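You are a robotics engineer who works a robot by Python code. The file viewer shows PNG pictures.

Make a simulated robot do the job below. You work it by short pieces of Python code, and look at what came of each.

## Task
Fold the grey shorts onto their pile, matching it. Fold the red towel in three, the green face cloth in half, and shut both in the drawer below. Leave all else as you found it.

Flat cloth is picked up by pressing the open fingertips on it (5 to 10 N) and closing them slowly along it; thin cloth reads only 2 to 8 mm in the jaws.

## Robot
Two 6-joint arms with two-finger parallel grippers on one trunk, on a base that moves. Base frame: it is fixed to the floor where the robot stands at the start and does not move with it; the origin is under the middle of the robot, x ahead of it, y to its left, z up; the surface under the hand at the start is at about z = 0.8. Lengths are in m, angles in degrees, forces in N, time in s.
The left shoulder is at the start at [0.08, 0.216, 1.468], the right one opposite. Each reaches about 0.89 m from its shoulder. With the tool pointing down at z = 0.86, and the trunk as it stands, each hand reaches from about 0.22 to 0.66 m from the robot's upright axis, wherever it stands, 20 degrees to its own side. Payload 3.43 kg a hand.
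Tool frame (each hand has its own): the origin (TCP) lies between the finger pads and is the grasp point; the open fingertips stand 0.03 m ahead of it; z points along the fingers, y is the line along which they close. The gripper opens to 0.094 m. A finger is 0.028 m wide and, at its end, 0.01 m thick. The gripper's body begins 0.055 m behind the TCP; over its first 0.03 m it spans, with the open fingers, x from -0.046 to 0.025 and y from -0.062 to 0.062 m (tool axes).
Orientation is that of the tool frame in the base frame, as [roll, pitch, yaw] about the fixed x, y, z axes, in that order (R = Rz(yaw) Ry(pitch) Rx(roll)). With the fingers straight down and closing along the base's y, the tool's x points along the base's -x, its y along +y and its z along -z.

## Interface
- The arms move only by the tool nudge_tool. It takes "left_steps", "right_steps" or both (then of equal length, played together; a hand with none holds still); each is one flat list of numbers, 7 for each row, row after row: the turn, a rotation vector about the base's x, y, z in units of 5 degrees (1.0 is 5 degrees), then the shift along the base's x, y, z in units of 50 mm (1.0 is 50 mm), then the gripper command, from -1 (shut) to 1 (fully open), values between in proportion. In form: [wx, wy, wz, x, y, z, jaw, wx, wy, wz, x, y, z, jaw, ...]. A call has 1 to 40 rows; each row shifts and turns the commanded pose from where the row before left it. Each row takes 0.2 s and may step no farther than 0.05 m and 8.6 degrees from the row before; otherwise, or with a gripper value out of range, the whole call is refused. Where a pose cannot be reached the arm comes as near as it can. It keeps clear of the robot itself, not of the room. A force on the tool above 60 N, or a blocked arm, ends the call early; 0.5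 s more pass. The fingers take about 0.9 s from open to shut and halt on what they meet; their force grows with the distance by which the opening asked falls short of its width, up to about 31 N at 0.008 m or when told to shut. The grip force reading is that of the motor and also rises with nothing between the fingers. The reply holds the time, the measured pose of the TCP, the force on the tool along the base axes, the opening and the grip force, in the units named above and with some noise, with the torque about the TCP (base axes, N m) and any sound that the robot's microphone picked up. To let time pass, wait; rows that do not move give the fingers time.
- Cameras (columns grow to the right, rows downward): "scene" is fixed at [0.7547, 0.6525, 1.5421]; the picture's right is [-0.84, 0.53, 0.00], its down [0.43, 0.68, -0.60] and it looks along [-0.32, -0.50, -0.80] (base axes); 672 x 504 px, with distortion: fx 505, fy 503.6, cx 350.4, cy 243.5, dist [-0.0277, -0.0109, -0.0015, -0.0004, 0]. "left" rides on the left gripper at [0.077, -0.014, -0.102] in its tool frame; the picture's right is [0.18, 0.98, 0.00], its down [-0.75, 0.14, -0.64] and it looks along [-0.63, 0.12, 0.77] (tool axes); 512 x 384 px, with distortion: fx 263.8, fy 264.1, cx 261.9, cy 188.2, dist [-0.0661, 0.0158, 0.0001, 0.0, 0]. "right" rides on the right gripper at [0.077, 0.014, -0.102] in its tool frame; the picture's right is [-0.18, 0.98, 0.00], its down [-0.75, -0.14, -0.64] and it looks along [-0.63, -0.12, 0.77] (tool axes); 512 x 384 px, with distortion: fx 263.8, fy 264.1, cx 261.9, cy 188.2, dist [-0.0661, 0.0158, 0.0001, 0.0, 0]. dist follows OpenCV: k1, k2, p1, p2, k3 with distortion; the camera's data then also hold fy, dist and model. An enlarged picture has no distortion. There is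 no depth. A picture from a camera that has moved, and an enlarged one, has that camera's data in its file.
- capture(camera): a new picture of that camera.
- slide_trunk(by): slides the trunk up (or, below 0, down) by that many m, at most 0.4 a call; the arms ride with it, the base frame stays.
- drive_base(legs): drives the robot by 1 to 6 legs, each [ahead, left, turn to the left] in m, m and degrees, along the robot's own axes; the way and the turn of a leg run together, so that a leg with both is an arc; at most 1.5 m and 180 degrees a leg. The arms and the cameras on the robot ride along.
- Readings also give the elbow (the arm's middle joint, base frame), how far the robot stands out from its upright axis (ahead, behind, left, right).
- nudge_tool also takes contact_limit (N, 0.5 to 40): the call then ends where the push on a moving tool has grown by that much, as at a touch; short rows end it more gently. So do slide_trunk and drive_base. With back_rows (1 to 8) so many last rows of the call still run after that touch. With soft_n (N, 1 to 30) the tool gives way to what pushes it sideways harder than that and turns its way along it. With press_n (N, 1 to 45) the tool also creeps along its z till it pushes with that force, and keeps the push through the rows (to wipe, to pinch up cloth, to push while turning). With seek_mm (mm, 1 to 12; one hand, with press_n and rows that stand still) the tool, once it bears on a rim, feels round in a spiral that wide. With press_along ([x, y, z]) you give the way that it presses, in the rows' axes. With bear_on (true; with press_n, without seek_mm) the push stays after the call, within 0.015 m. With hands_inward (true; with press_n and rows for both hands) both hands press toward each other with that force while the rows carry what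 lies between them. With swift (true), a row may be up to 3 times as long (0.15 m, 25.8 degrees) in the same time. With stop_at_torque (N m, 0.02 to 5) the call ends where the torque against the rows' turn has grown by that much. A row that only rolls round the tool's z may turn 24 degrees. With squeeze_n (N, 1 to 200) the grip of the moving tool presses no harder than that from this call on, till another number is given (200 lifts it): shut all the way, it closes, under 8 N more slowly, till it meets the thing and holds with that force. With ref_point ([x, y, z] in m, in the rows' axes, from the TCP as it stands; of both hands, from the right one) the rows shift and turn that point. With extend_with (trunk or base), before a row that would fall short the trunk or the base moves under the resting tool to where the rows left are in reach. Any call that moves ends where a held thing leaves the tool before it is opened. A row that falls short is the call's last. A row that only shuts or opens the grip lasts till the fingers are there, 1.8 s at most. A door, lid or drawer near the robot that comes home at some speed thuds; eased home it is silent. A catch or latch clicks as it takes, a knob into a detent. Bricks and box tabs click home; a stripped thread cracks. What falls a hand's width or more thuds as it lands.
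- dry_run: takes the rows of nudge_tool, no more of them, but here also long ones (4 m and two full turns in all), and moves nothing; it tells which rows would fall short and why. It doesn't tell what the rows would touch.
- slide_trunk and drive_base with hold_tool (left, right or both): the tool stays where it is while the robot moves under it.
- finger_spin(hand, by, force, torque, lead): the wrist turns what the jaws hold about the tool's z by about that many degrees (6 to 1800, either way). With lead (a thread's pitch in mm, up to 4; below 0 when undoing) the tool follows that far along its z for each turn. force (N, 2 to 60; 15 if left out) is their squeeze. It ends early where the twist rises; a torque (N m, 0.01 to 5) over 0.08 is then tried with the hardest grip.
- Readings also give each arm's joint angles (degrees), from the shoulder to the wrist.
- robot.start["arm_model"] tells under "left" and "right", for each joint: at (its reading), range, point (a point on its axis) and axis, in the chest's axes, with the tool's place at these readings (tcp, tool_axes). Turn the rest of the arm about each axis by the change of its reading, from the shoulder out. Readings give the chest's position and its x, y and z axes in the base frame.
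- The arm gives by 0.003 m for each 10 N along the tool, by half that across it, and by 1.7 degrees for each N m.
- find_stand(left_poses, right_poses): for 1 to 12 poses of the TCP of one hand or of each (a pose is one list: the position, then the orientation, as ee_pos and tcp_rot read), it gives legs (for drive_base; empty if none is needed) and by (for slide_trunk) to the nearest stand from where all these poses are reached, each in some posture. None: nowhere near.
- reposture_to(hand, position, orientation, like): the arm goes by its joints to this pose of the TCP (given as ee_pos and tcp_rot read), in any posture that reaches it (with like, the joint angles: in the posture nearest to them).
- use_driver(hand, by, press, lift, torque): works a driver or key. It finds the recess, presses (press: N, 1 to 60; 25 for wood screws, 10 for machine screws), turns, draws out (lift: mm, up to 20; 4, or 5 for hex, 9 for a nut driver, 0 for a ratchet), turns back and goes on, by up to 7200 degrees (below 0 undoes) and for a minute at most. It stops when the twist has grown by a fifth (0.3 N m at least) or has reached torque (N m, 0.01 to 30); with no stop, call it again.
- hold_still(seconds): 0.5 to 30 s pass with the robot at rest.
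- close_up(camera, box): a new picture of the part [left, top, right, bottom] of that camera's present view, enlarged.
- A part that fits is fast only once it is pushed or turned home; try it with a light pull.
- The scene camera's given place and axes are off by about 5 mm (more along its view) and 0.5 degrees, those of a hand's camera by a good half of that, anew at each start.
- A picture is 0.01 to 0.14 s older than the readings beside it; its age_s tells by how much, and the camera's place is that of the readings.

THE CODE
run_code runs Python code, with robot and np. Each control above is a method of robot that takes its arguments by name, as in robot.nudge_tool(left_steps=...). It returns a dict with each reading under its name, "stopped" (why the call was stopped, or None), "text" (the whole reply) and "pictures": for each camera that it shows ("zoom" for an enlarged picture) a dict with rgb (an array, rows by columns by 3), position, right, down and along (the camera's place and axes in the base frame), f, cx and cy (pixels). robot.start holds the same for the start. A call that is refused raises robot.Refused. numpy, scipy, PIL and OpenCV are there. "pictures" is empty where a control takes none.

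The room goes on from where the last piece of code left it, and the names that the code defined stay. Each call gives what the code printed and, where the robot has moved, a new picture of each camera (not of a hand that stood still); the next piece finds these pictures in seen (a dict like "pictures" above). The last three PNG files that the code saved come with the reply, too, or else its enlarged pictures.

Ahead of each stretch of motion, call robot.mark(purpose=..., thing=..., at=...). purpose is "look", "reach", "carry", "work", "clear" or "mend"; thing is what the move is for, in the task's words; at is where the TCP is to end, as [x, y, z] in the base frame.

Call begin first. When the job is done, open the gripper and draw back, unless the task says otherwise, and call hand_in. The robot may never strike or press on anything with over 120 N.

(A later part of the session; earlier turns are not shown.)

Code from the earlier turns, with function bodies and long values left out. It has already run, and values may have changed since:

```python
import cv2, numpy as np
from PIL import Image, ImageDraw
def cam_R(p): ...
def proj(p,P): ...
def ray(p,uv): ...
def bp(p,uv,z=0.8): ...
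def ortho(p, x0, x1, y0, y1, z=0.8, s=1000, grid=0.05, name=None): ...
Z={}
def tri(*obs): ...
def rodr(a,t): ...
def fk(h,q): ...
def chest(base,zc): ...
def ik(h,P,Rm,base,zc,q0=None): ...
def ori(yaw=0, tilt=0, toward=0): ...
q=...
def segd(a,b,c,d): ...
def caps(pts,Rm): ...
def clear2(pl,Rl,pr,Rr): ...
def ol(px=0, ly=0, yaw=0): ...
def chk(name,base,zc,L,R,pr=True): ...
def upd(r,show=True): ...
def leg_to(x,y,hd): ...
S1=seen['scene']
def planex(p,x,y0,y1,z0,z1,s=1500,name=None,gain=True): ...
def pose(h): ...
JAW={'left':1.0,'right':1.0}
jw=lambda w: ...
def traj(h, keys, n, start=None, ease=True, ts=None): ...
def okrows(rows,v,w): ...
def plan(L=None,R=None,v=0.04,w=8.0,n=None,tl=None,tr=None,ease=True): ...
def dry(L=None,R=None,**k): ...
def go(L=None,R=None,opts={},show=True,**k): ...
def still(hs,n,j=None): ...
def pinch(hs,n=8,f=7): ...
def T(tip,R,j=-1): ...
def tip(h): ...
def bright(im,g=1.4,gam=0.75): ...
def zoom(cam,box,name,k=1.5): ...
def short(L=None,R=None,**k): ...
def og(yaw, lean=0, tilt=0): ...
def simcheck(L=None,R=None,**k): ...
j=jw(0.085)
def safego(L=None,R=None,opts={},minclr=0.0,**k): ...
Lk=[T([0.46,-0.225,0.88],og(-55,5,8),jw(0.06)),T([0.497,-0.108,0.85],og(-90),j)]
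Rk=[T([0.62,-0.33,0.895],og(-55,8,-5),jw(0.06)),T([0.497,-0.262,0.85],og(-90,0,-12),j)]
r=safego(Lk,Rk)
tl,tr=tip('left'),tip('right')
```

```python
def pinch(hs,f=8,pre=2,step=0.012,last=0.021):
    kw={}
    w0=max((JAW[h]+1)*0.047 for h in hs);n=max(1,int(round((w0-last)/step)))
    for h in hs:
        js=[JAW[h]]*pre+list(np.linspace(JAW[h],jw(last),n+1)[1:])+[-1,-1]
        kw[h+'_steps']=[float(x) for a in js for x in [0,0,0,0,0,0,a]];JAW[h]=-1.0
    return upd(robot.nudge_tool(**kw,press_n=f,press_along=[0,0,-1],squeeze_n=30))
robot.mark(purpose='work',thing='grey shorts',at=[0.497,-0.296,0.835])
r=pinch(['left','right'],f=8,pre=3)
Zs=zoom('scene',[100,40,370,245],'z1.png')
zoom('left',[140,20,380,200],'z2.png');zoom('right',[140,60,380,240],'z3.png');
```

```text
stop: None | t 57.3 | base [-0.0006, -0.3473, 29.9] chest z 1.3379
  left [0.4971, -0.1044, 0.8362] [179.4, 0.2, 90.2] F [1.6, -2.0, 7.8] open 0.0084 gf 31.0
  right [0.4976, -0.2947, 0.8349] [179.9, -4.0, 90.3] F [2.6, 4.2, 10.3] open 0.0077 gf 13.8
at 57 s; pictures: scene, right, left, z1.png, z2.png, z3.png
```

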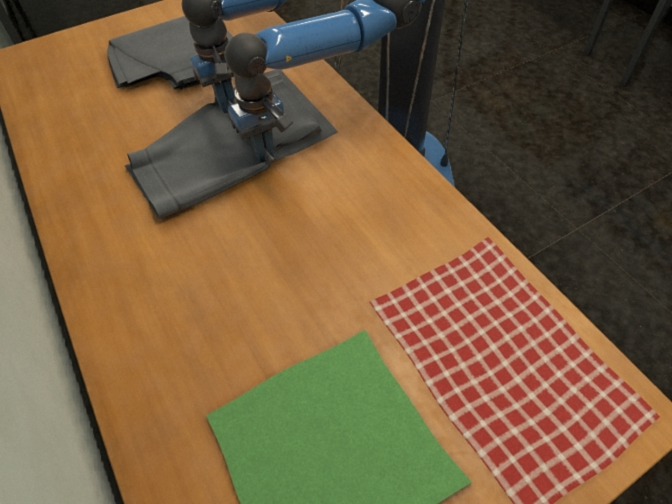

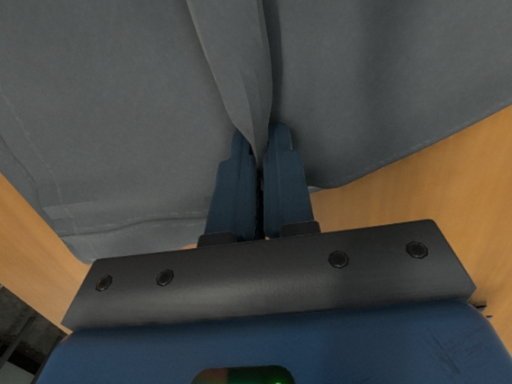

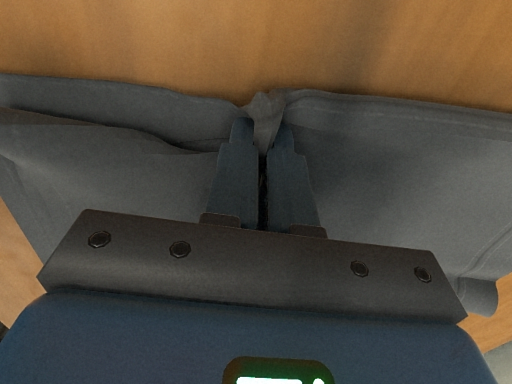

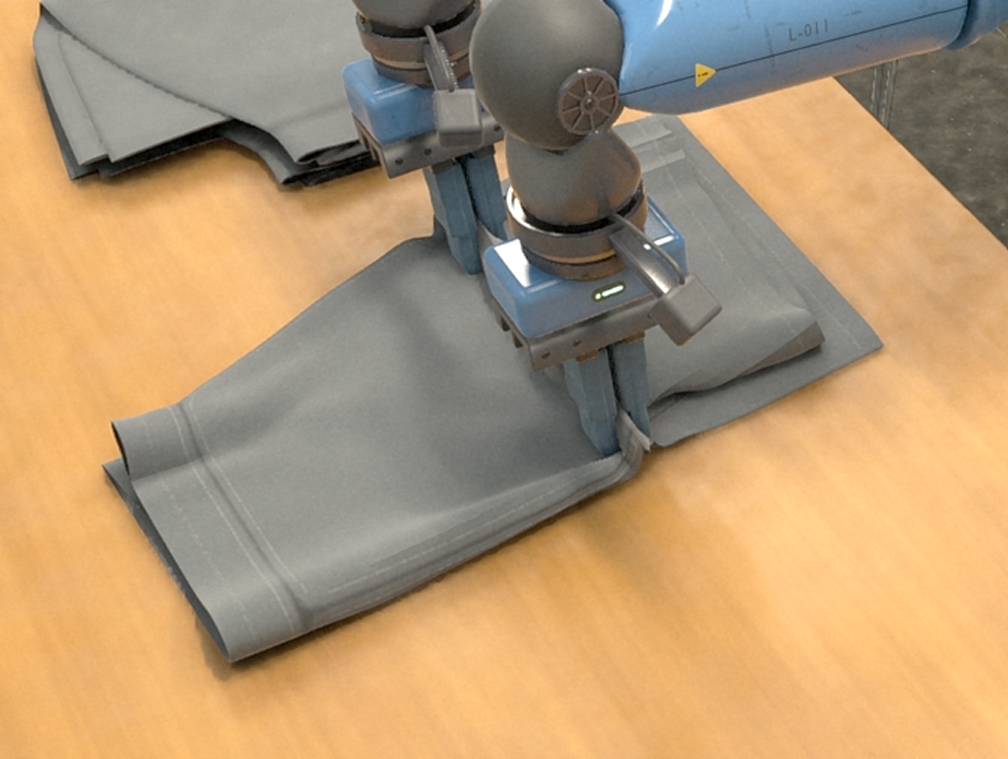

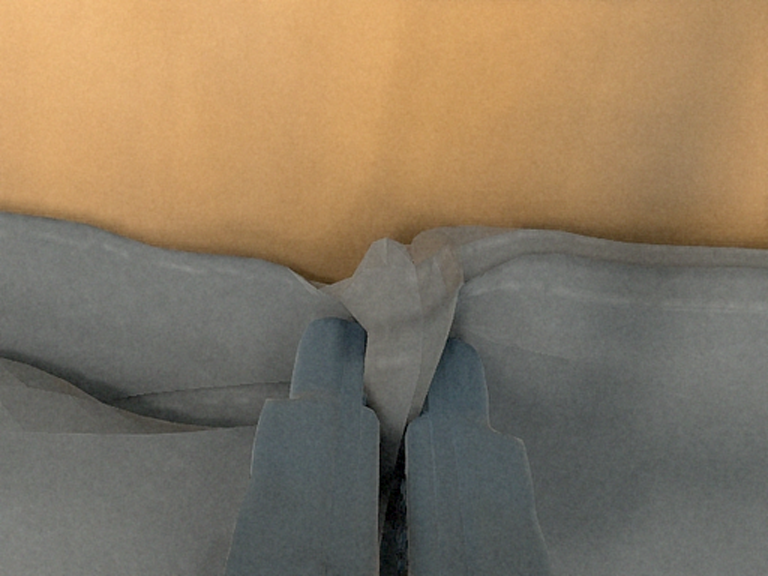

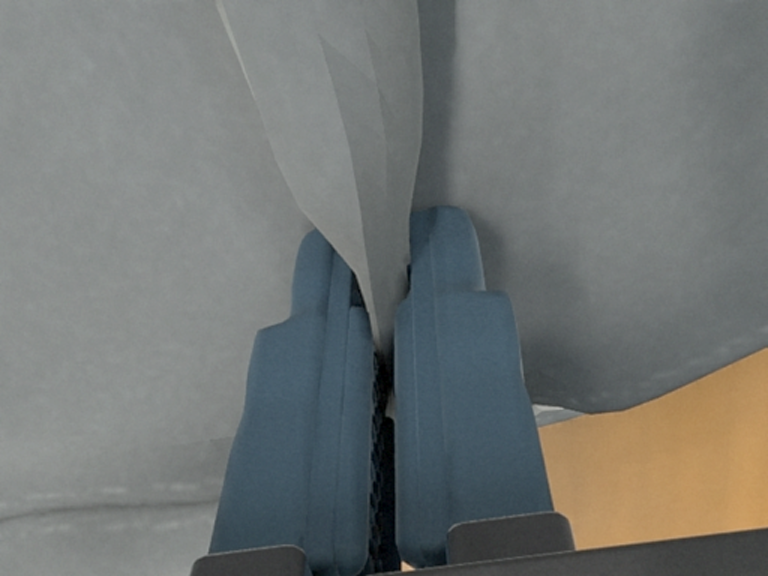

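```python
robot.mark(purpose='carry',thing='grey shorts',at=[0.497,-0.296,0.945])
upd(robot.slide_trunk(by=0.11))
Zs=zoom('scene',[100,20,370,225],'z1.png')
```

```text
stop: None | t 59.3 | base [-0.0006, -0.3473, 29.9] chest z 1.4477
  left [0.4963, -0.1038, 0.9412] [179.8, 0.2, 90.2] F [1.1, -2.5, -0.9] open 0.0082 gf 30.0
  right [0.4972, -0.2949, 0.9403] [180.0, -4.0, 90.3] F [0.6, 1.8, -1.4] open 0.0077 gf 13.1
at 59 s; pictures: scene, right, left, z1.png
```

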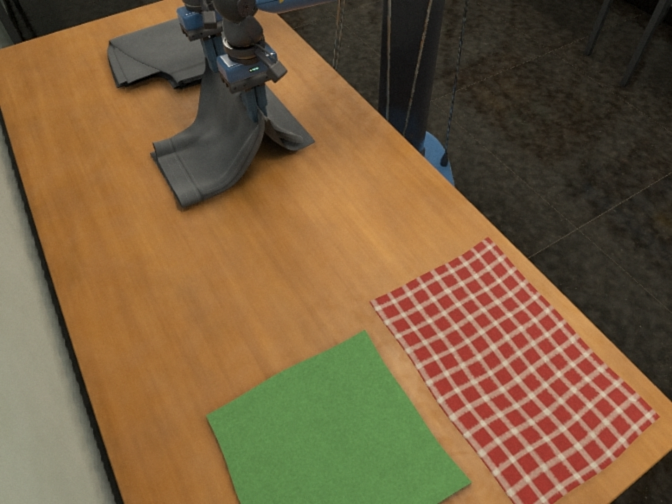

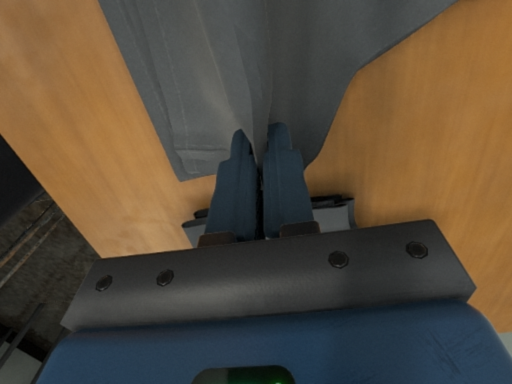

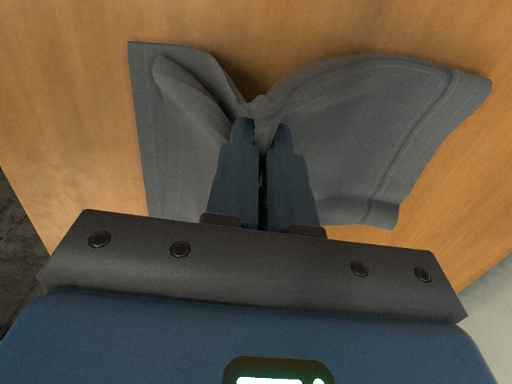

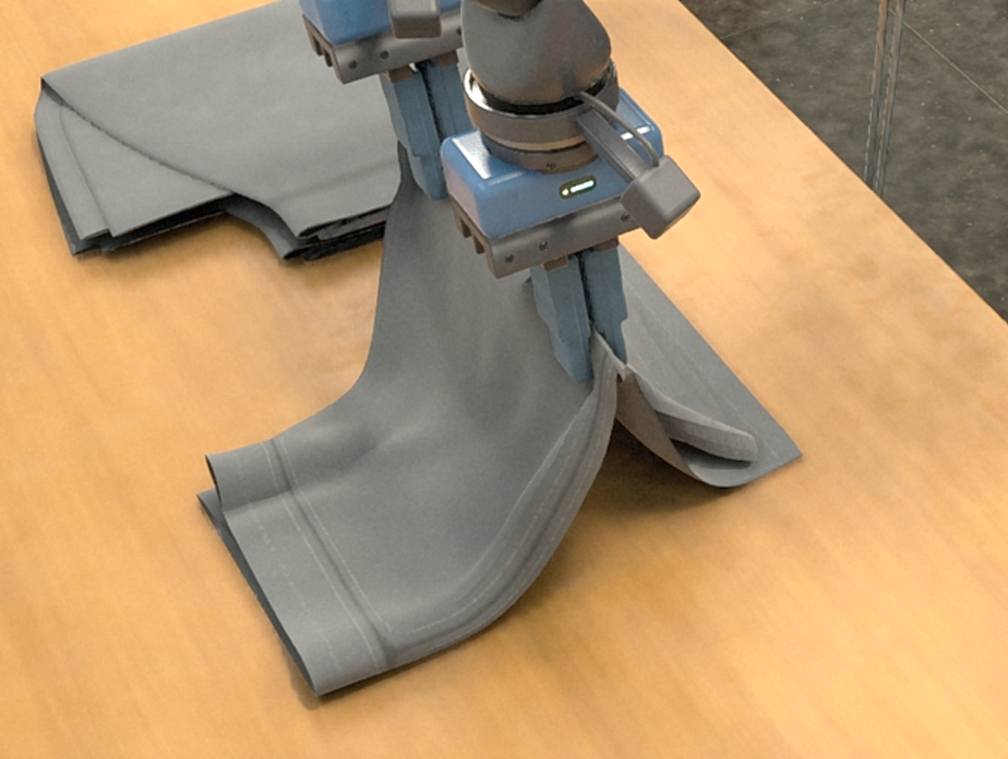

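```python
def pair(pl,phi,z,ll,tl,lr,tr,sep=0.191):
    f=np.radians(phi);pr=np.array(pl)+sep*np.array([np.sin(f),-np.cos(f)])
    return T([pl[0],pl[1],z],og(-90+phi,ll,tl)),T([pr[0],pr[1],z],og(-90+phi,lr,tr))
ks=[pair((0.505,-0.103),0,1.02,12,3,14,-4),pair((0.515,-0.09),15,1.09,20,8,26,-4),pair((0.52,-0.072),38,1.11,20,11,30,-3),pair((0.523,-0.055),62,1.11,20,13,30,-2),pair((0.523,-0.04),85,1.11,20,15,30,0)]
Lk=[k[0] for k in ks];Rk=[k[1] for k in ks];tt=[0.22,0.43,0.62,0.81,1]
robot.mark(purpose='carry',thing='grey shorts',at=list(map(float,Rk[-1][0])))
r=safego(Lk,Rk,tl=tt,tr=tt,v=0.03,w=6)
if r: Zs=zoom('scene',[0,0,400,300],'z1.png')
```

```text
n 27 min clr 0.038 (row 1) max err L 0.000 R 0.000 min elbow z 1.09 | dry: every row is in reach
stop: None | t 65.4 | base [-0.0006, -0.3473, 29.9] chest z 1.4477
  left [0.5158, -0.0479, 1.1371] [159.4, 13.9, 169.7] F [4.5, -0.1, -0.1] open 0.0074 gf 28.1
  right [0.7115, -0.0715, 1.136] [150.3, -0.5, 174.9] F [-1.1, 0.3, -0.2] open 0.0074 gf 12.3
at 66 s; pictures: scene, right, left, z1.png
```

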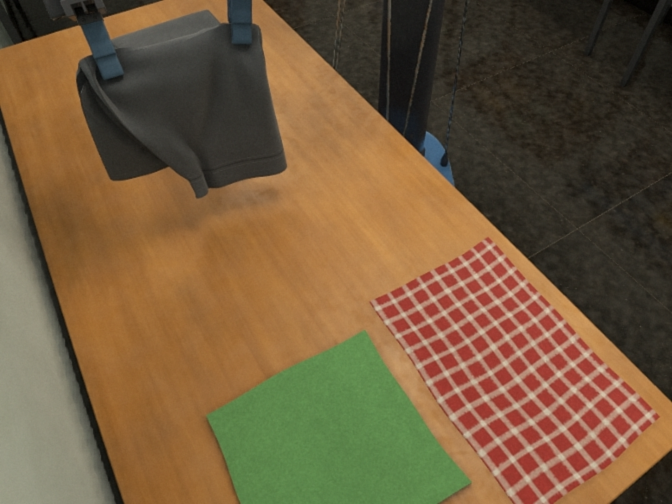

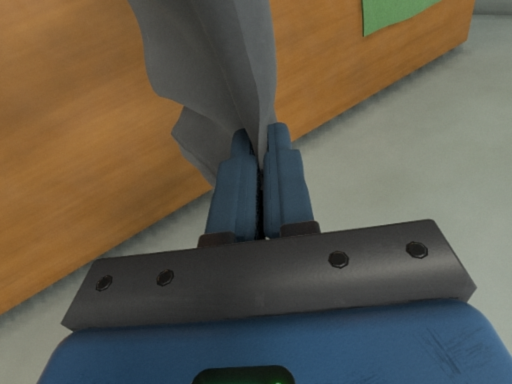

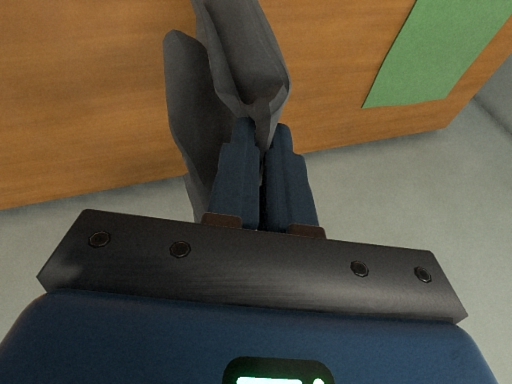

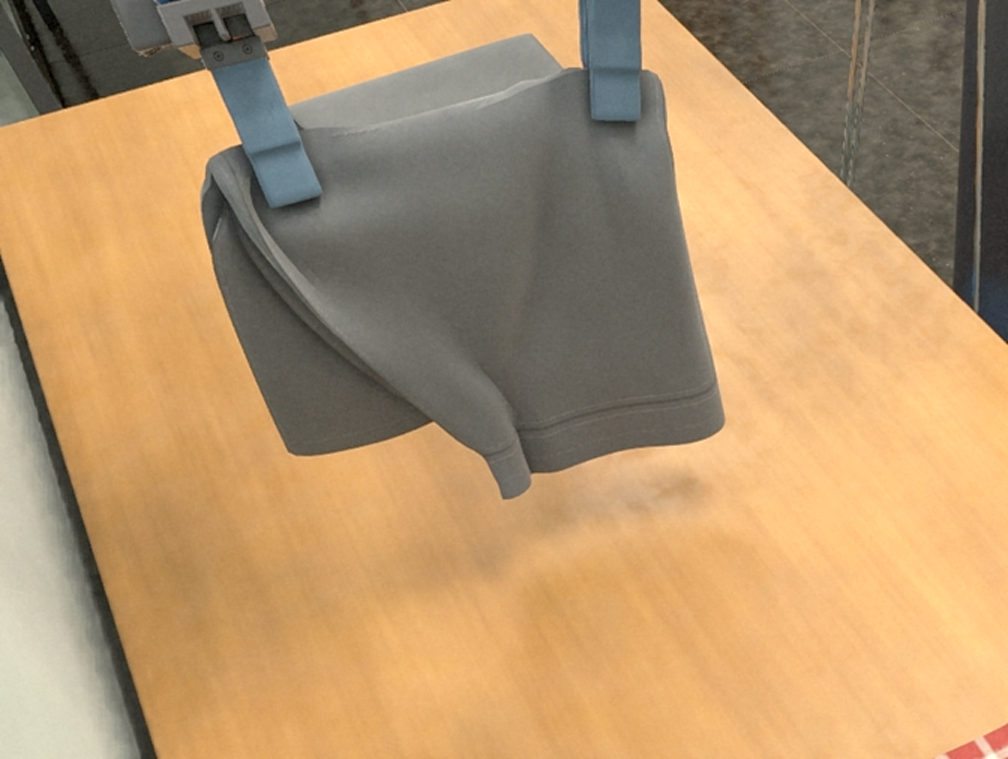

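```python
def bpy(p,uv,y):
    d=ray(p,uv); return p['position']+d*(y-p['position'][1])/d[1]
for n,uv in [('waist centre',(722,428)),('waist mid',(600,455)),('curl',(515,497)),('hem',(290,453))]:
    print(n,[bpy(Zs,(uv[0]/1.5,uv[1]/1.5),y).round(3) for y in (-0.06,-0.03,0.0)])
robot.mark(purpose='carry',thing='grey shorts',at=[0.615,-0.44,1.136])
upd(robot.drive_base(legs=[leg_to(-0.07,-0.78,35)]))
print(tip('left'),tip('right'))
Zs=zoom('scene',[60,0,300,130],'z1.png')
```

```text
waist centre [array([ 0.467, -0.06 ,  0.793]), array([ 0.479, -0.03 ,  0.824]), array([0.491, 0.   , 0.856])]
waist mid [array([ 0.574, -0.06 ,  0.819]), array([ 0.581, -0.03 ,  0.85 ]), array([0.589, 0.   , 0.88 ])]
curl [array([ 0.648, -0.06 ,  0.813]), array([ 0.652, -0.03 ,  0.844]), array([0.657, 0.   , 0.875])]
hem [array([ 0.779, -0.06 ,  0.935]), array([ 0.778, -0.03 ,  0.96 ]), array([0.777, 0.   , 0.986])]
stop: stopped in leg 1: the robot was blocked (the scanner: something stands in the base's way); the commanded pose is now the measured one | t 73.6 | base [-0.0499, -0.6456, 33.7] chest z 1.4477
  left [0.445, -0.3095, 1.1366] [159.4, 13.8, 173.4] F [2.6, -0.3, -3.4] open 0.0074 gf 27.7
  right [0.641, -0.3203, 1.1355] [150.4, -0.7, 178.8] F [0.5, -0.3, -1.5] open 0.0074 gf 13.2
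[ 0.45286724 -0.2997846   1.10932881] [ 0.64099172 -0.30547832  1.1094171 ]
at 74 s; pictures: scene, right, left, z1.png
```

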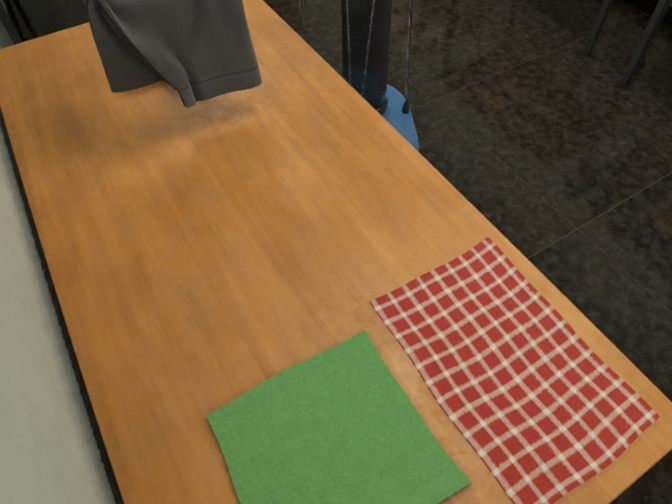

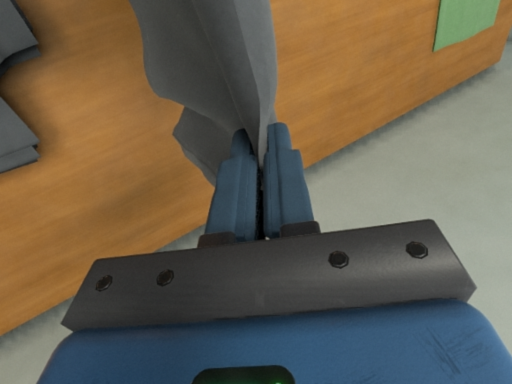

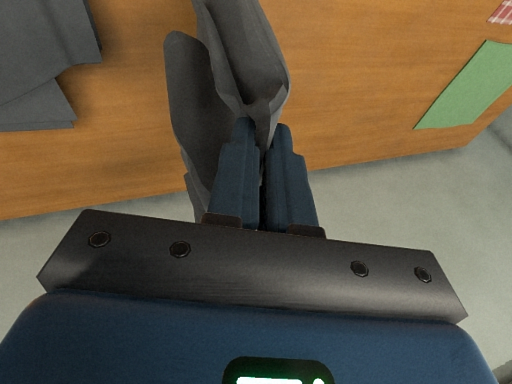

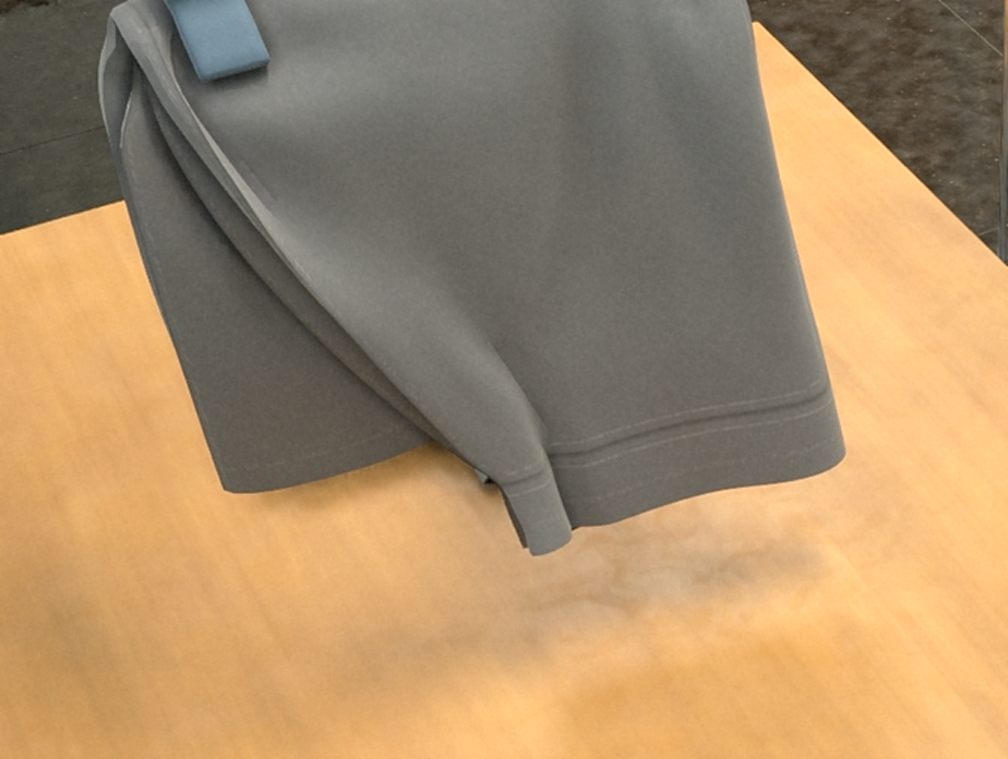

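```python
def mv(P,a,b):
    return rodr([0,0,1],np.radians(b[2]-a[2]))@(np.array(P)-[a[0],a[1],0])+[b[0],b[1],0]
a=(-0.0006,-0.3473,29.9);b=(-0.0499,-0.6456,33.7)
def trirays(rs):
    A=np.zeros((3,3));bb=np.zeros(3)
    for o,d in rs:
        d=d/np.linalg.norm(d);M=np.eye(3)-np.outer(d,d);A+=M;bb+=M@o
    X=np.linalg.solve(A,bb);return X.round(3),[round(float(np.linalg.norm(np.cross(X-o,d/np.linalg.norm(d)))),4) for o,d in rs]
for n,P,uv in [('waist centre',[0.491,0,0.856],(843,462)),('curl',[0.657,0,0.875],(545,555)),('hem',[0.777,0,0.986],(225,490))]:
    o=mv(Zs['position'],a,b);d=mv(P,a,b)-o
    print(n,trirays([(o,d),(Zs['position'],ray(Zs,(uv[0]/1.5,uv[1]/1.5)))]))
Lp=seen['left'];Rp=seen['right']
print('pile waist corner',tri((Z['a'],q(838,625)),(Lp,(100,62))),tri((Z['a'],q(838,625)),(Rp,(39,44))))
print('pile hem corner',tri((Z['a'],q(213,635)),(Lp,(72,128))),tri((Z['a'],q(213,635)),(Rp,(38,160))))
for hd in (33.7,22,15):
  E=(-0.05,-0.6456,hd)
  for zc in (1.448,1.38):
    for ll,tl,lr,tr in [(-5,8,25,0),(0,10,30,0),(10,15,30,0)]:
        chk('%d %.2f %d/%d'%(hd,zc,ll,lr),E,zc,T([0.42,-0.645,0.85],og(0,ll,tl))[:2],T([0.611,-0.645,0.85],og(0,lr,tr))[:2])
```

```text
waist centre (array([ 0.416, -0.264,  0.857]), [0.0027, 0.0027])
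curl (array([ 0.581, -0.265,  0.864]), [0.0013, 0.0013])
hem (array([ 0.709, -0.325,  0.918]), [0.0026, 0.0026])
Traceback (most recent call last):
  File "code34", line 14, in <module>
    print('pile waist corner',tri((Z['a'],q(838,625)),(Lp,(100,62))),tri((Z['a'],q(838,625)),(Rp,(39,44))))
                                          ~^^^^^^^^^
TypeError: 'numpy.ndarray' object is not callable
at 74 s; pictures: none, as the robot has not moved
```

```python
qq=lambda u,v:(u/1.6,v/1.6)
print('pile waist corner',tri((Z['a'],qq(838,625)),(Lp,(100,62))),tri((Z['a'],qq(838,625)),(Rp,(39,44))))
print('pile hem corner',tri((Z['a'],qq(213,635)),(Lp,(72,128))),tri((Z['a'],qq(213,635)),(Rp,(38,160))))
for hd in (33.7,22,15):
  E=(-0.05,-0.6456,hd)
  for zc in (1.448,1.38):
    for ll,tl,lr,tr in [(-5,8,25,0),(0,10,30,0),(10,15,30,0)]:
        chk('%d %.2f %d/%d'%(hd,zc,ll,lr),E,zc,T([0.42,-0.645,0.85],og(0,ll,tl))[:2],T([0.611,-0.645,0.85],og(0,lr,tr))[:2])
```

```text
pile waist corner (array([ 0.5607, -0.4257,  0.8201]), array([0.0051, 0.0051])) (array([ 0.562 , -0.4233,  0.8183]), array([0.0049, 0.0049]))
pile hem corner (array([ 0.6782, -0.5048,  0.8148]), array([0.0038, 0.0038])) (array([ 0.6818, -0.5061,  0.8138]), array([0.0065, 0.0065]))
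33 1.45 -5/25 eL 0.000 eR 0.000 clr 0.028 [-56.  31.  51.   2. -74.  22.] [ 29.  21.  65.  25. -85.   2.] elb z 1.16 1.12
33 1.45 0/30 eL 0.000 eR 0.000 clr 0.018 [-59.  32.  51.  -4. -74.  26.] [ 31.  21.  63.  30. -84.  -1.] elb z 1.16 1.12
33 1.45 10/30 eL 0.000 eR 0.000 clr -0.015 [-63.  32.  49. -17. -73.  32.] [ 31.  21.  63.  30. -84.  -1.] elb z 1.16 1.12
33 1.38 -5/25 eL 0.000 eR 0.000 clr 0.023 [-56.  30.  67.   2. -87.  23.] [ 29.  20.  79.  25. -96.   8.] elb z 1.08 1.05
33 1.38 0/30 eL 0.000 eR 0.000 clr 0.017 [-59.  30.  67.  -4. -87.  25.] [ 31.  19.  78.  30. -95.   5.] elb z 1.08 1.05
33 1.38 10/30 eL 0.000 eR 0.000 clr -0.019 [-63.  30.  65. -16. -86.  28.] [ 31.  19.  78.  30. -95.   5.] elb z 1.08 1.05
22 1.45 -5/25 eL 0.000 eR 0.000 clr 0.044 [-47.  23.  65.   1. -79.  25.] [ 14.  28.  54.  25. -79.   4.] elb z 1.13 1.15
22 1.45 0/30 eL 0.000 eR 0.000 clr 0.036 [-50.  23.  65.  -5. -79.  28.] [ 16.  28.  52.  31. -78.   0.] elb z 1.13 1.15
22 1.45 10/30 eL 0.000 eR 0.000 clr 0.006 [-55.  24.  62. -17. -79.  34.] [ 16.  28.  52.  31. -78.   0.] elb z 1.13 1.15
22 1.38 -5/25 eL 0.000 eR 0.000 clr 0.037 [-47.  22.  78.   1. -91.  26.] [ 14.  26.  69.  25. -91.  10.] elb z 1.06 1.07
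22 1.38 0/30 eL 0.000 eR 0.000 clr 0.031 [-50.  23.  78.  -5. -92.  27.] [ 16.  26.  68.  30. -90.   7.] elb z 1.06 1.07
22 1.38 10/30 eL 0.000 eR 0.000 clr -0.005 [-55.  23.  76. -16. -91.  30.] [ 16.  26.  68.  30. -90.   7.] elb z 1.06 1.07
15 1.45 -5/25 eL 0.000 eR 0.000 clr 0.053 [-42.  18.  73.   1. -81.  27.] [  5.  34.  43.  26. -74.   3.] elb z 1.11 1.17
15 1.45 0/30 eL 0.000 eR 0.000 clr 0.046 [-44.  18.  72.  -5. -82.  30.] [  7.  34.  41.  31. -73.  -1.] elb z 1.12 1.17
15 1.45 10/30 eL 0.000 eR 0.000 clr 0.020 [-50.  19.  69. -17. -82.  35.] [  7.  34.  41.  31. -73.  -1.] elb z 1.12 1.17
15 1.38 -5/25 eL 0.000 eR 0.000 clr 0.044 [-42.  18.  85.   1. -94.  27.] [  5.  31.  62.  25. -88.  10.] elb z 1.05 1.09
15 1.38 0/30 eL 0.000 eR 0.000 clr 0.037 [-44.  18.  84.  -5. -94.  29.] [  7.  30.  61.  30. -87.   7.] elb z 1.05 1.09
15 1.38 10/30 eL 0.000 eR 0.000 clr 0.001 [-50.  19.  82. -17. -94.  31.] [  7.  30.  61.  30. -87.   7.] elb z 1.05 1.09
at 74 s; pictures: none, as the robot has not moved
```

```python
ZL=zoom('left',[0,0,180,150],'z1.png',k=2);ZR=zoom('right',[0,0,120,185],'z2.png',k=2)
for z in (0.82,):
    a=ortho(Lp,0.33,0.72,-0.62,-0.33,z=z,s=1800,grid=0.05);b=ortho(Rp,0.33,0.72,-0.62,-0.33,z=z,s=1800,grid=0.05);c=ortho(S1,0.33,0.72,-0.72,-0.33,z=z,s=1800,grid=0.05)
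    Image.fromarray(bright(np.hstack([a,b,c]))).save('o1.png')
```

```text
at 74 s; pictures: z1.png, z2.png, o1.png
```

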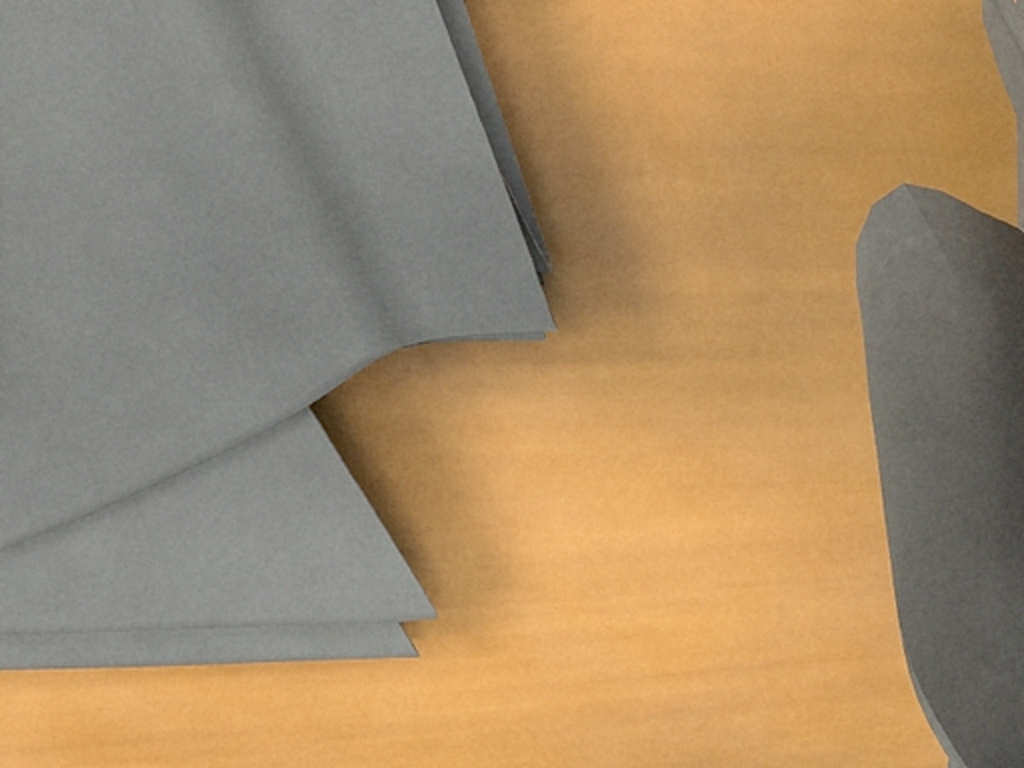

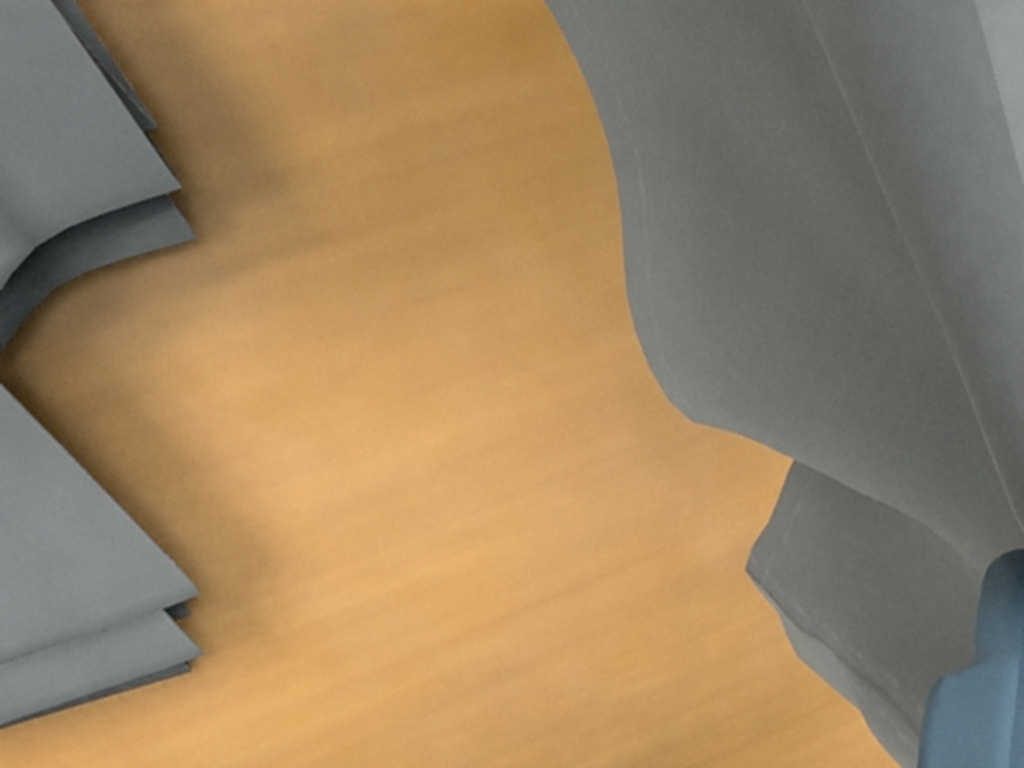

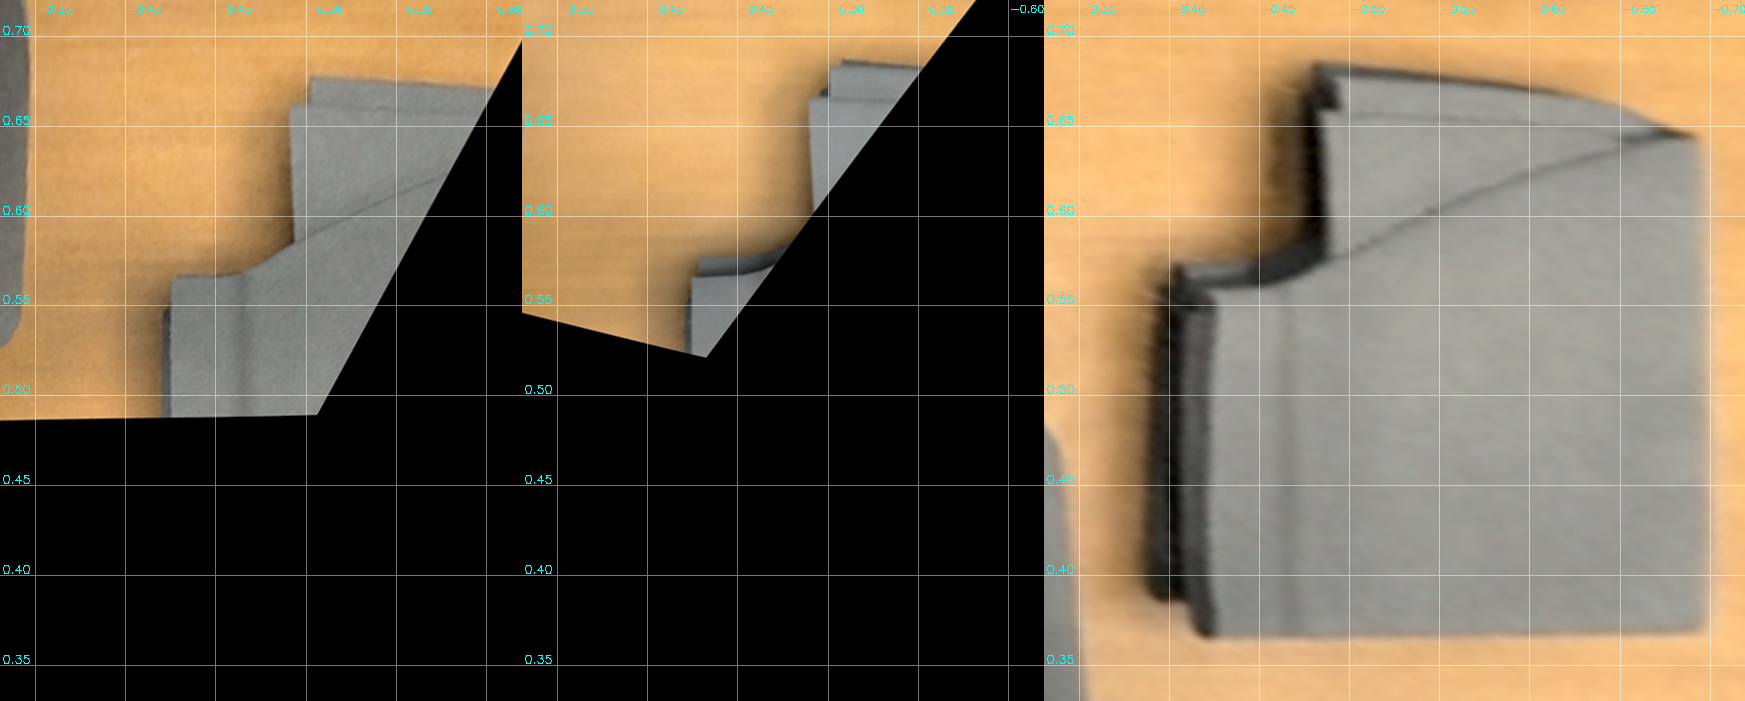

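```python
path=[(-0.355,1.06,0.430,18,15,30),(-0.41,1.012,0.415,16,14,30),(-0.52,0.965,0.413,10,12,28),(-0.60,0.905,0.413,1,10,26),(-0.663,0.850,0.413,-9,8,24)]
Lk=[T([x,y,z],og(0,ll,tl)) for y,z,x,ll,tl,lr in path]
Rk=[T([x+0.190,y,z],og(0,lr,0)) for y,z,x,ll,tl,lr in path]
tt=[0.17,0.33,0.59,0.81,1]
c,e=simcheck(Lk,Rk,tl=tt,tr=tt,v=0.025)
```

```text
n 25 min clr 0.025 (row 19) max err L 0.000 R 0.000 min elbow z 1.12 | dry: every row is in reach
at 74 s; pictures: scene
```

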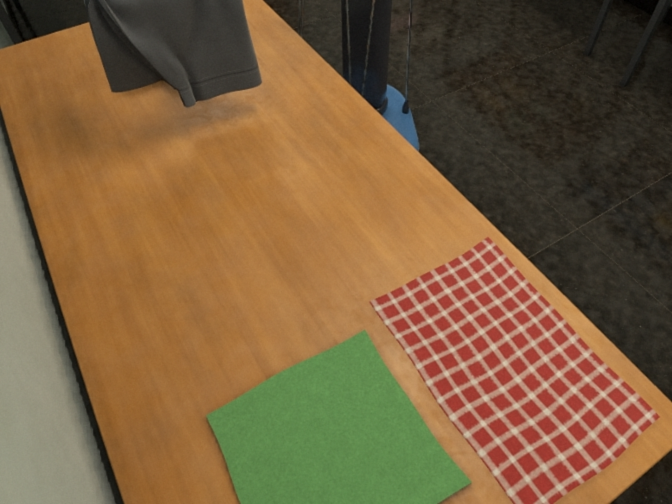

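```python
robot.mark(purpose='carry',thing='grey shorts',at=list(map(float,Rk[-1][0])))
t3=[0.29,0.56,1]
r=safego(Lk[:3],Rk[:3],tl=t3,tr=t3,v=0.025)
Zs=zoom('scene',[80,0,290,130],'z1.png')
```

```text
n 15 min clr 0.034 (row 15) max err L 0.000 R 0.000 min elbow z 1.12 | dry: every row is in reach
stop: None | t 77.8 | base [-0.0499, -0.6456, 33.7] chest z 1.4477
  left [0.4065, -0.5258, 0.9933] [169.7, 11.6, 178.0] F [4.1, 1.2, -0.8] open 0.0074 gf 27.6
  right [0.6023, -0.5349, 0.9913] [151.8, 0.0, 179.8] F [-0.3, 2.2, -1.5] open 0.0074 gf 12.7
at 78 s; pictures: scene, right, left, z1.png
```

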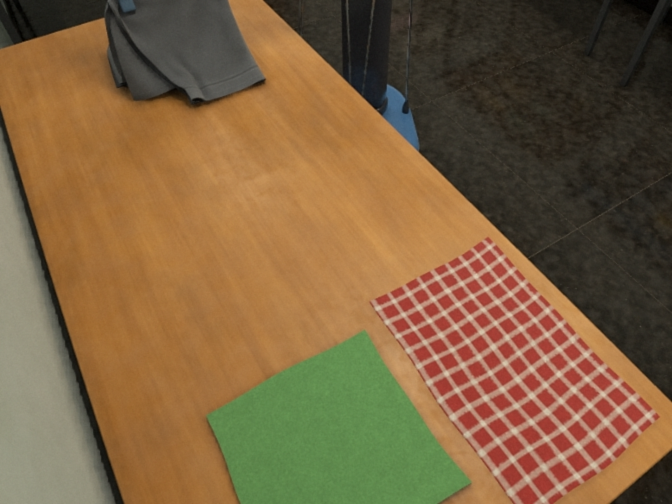

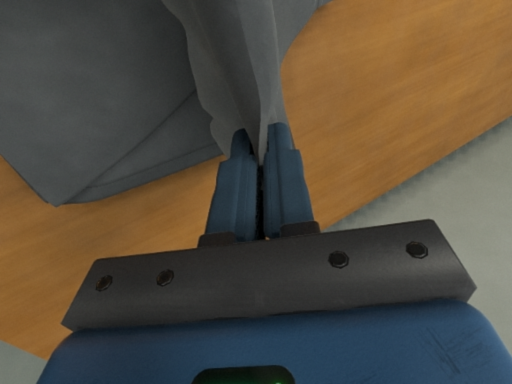

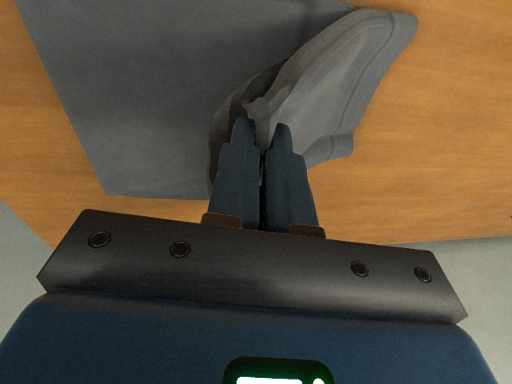

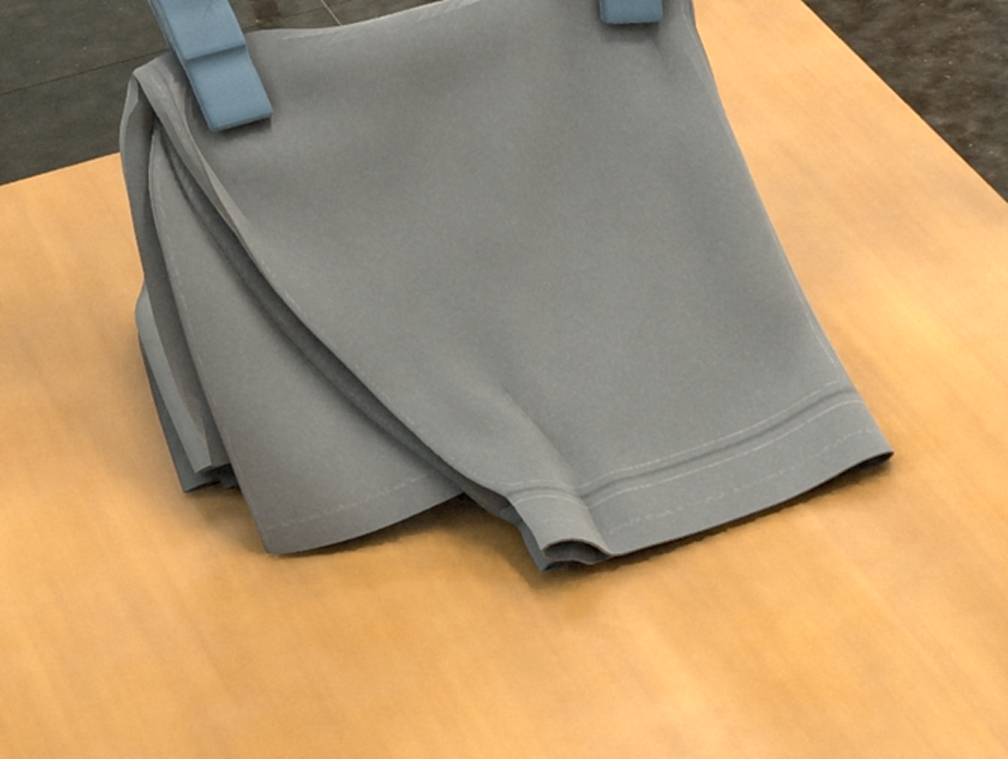

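```python
zoom('left',[170,0,430,200],'z2.png',k=1.8);zoom('right',[130,0,350,180],'z3.png',k=1.8);zoom('scene',[95,20,175,105],'z1.png')
print(bp(Zs,(270/1.5,555/1.5),0.802).round(3),bp(Zs,(890/1.5,457/1.5),0.808).round(3),bp(Zs,(545/1.5,570/1.5),0.803).round(3))
```

```text
[ 0.664 -0.433  0.802] [ 0.373 -0.333  0.808] [ 0.554 -0.349  0.803]
at 78 s; pictures: z2.png, z3.png, z1.png
```

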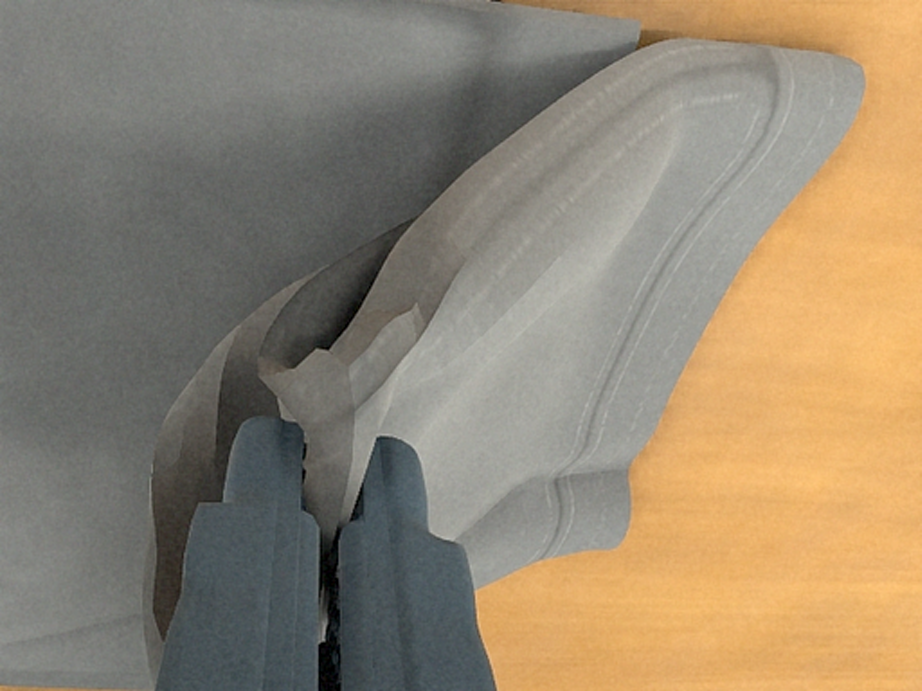

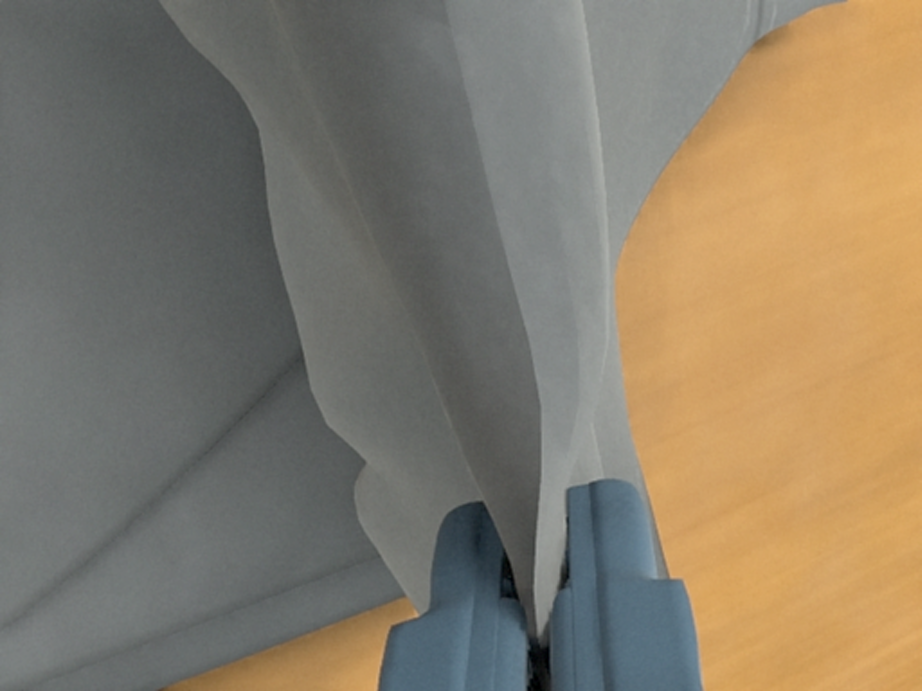

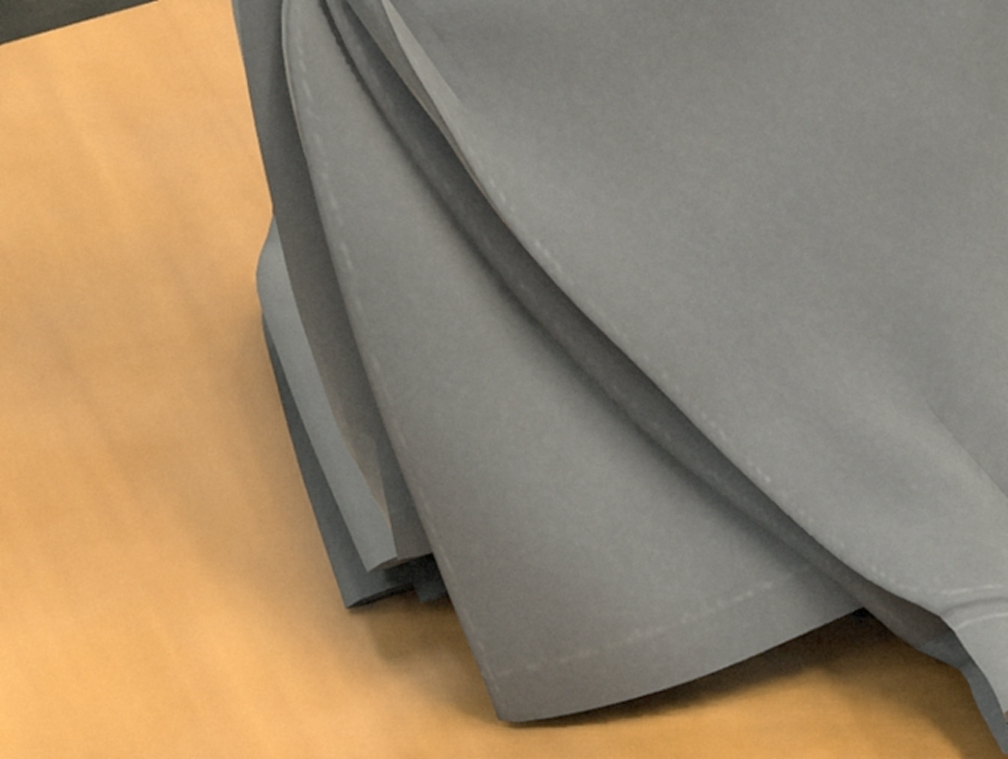

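```python
t2=[0.55,1]
r=safego(Lk[3:],Rk[3:],tl=t2,tr=t2,v=0.022)
Zs=zoom('scene',[80,0,290,130],'z1.png')
a=ortho(Zs,0.33,0.72,-0.75,-0.33,z=0.835,s=1800,grid=0.05);c=ortho(S1,0.33,0.72,-0.75,-0.33,z=0.822,s=1800,grid=0.05)
Image.fromarray(bright(np.hstack([a,c]))).save('o1.png')
```

```text
n 11 min clr 0.025 (row 6) max err L 0.000 R 0.000 min elbow z 1.12 | dry: every row is in reach
stop: None | t 80.6 | base [-0.05, -0.6456, 33.7] chest z 1.4477
  left [0.4088, -0.6572, 0.8811] [-170.8, 8.2, -178.5] F [1.6, 3.3, 3.4] open 0.0074 gf 27.9
  right [0.6028, -0.6741, 0.8783] [156.0, 0.2, -179.9] F [-0.3, 0.9, 1.8] open 0.0077 gf 13.1
at 81 s; pictures: scene, right, left, z1.png, o1.png
```

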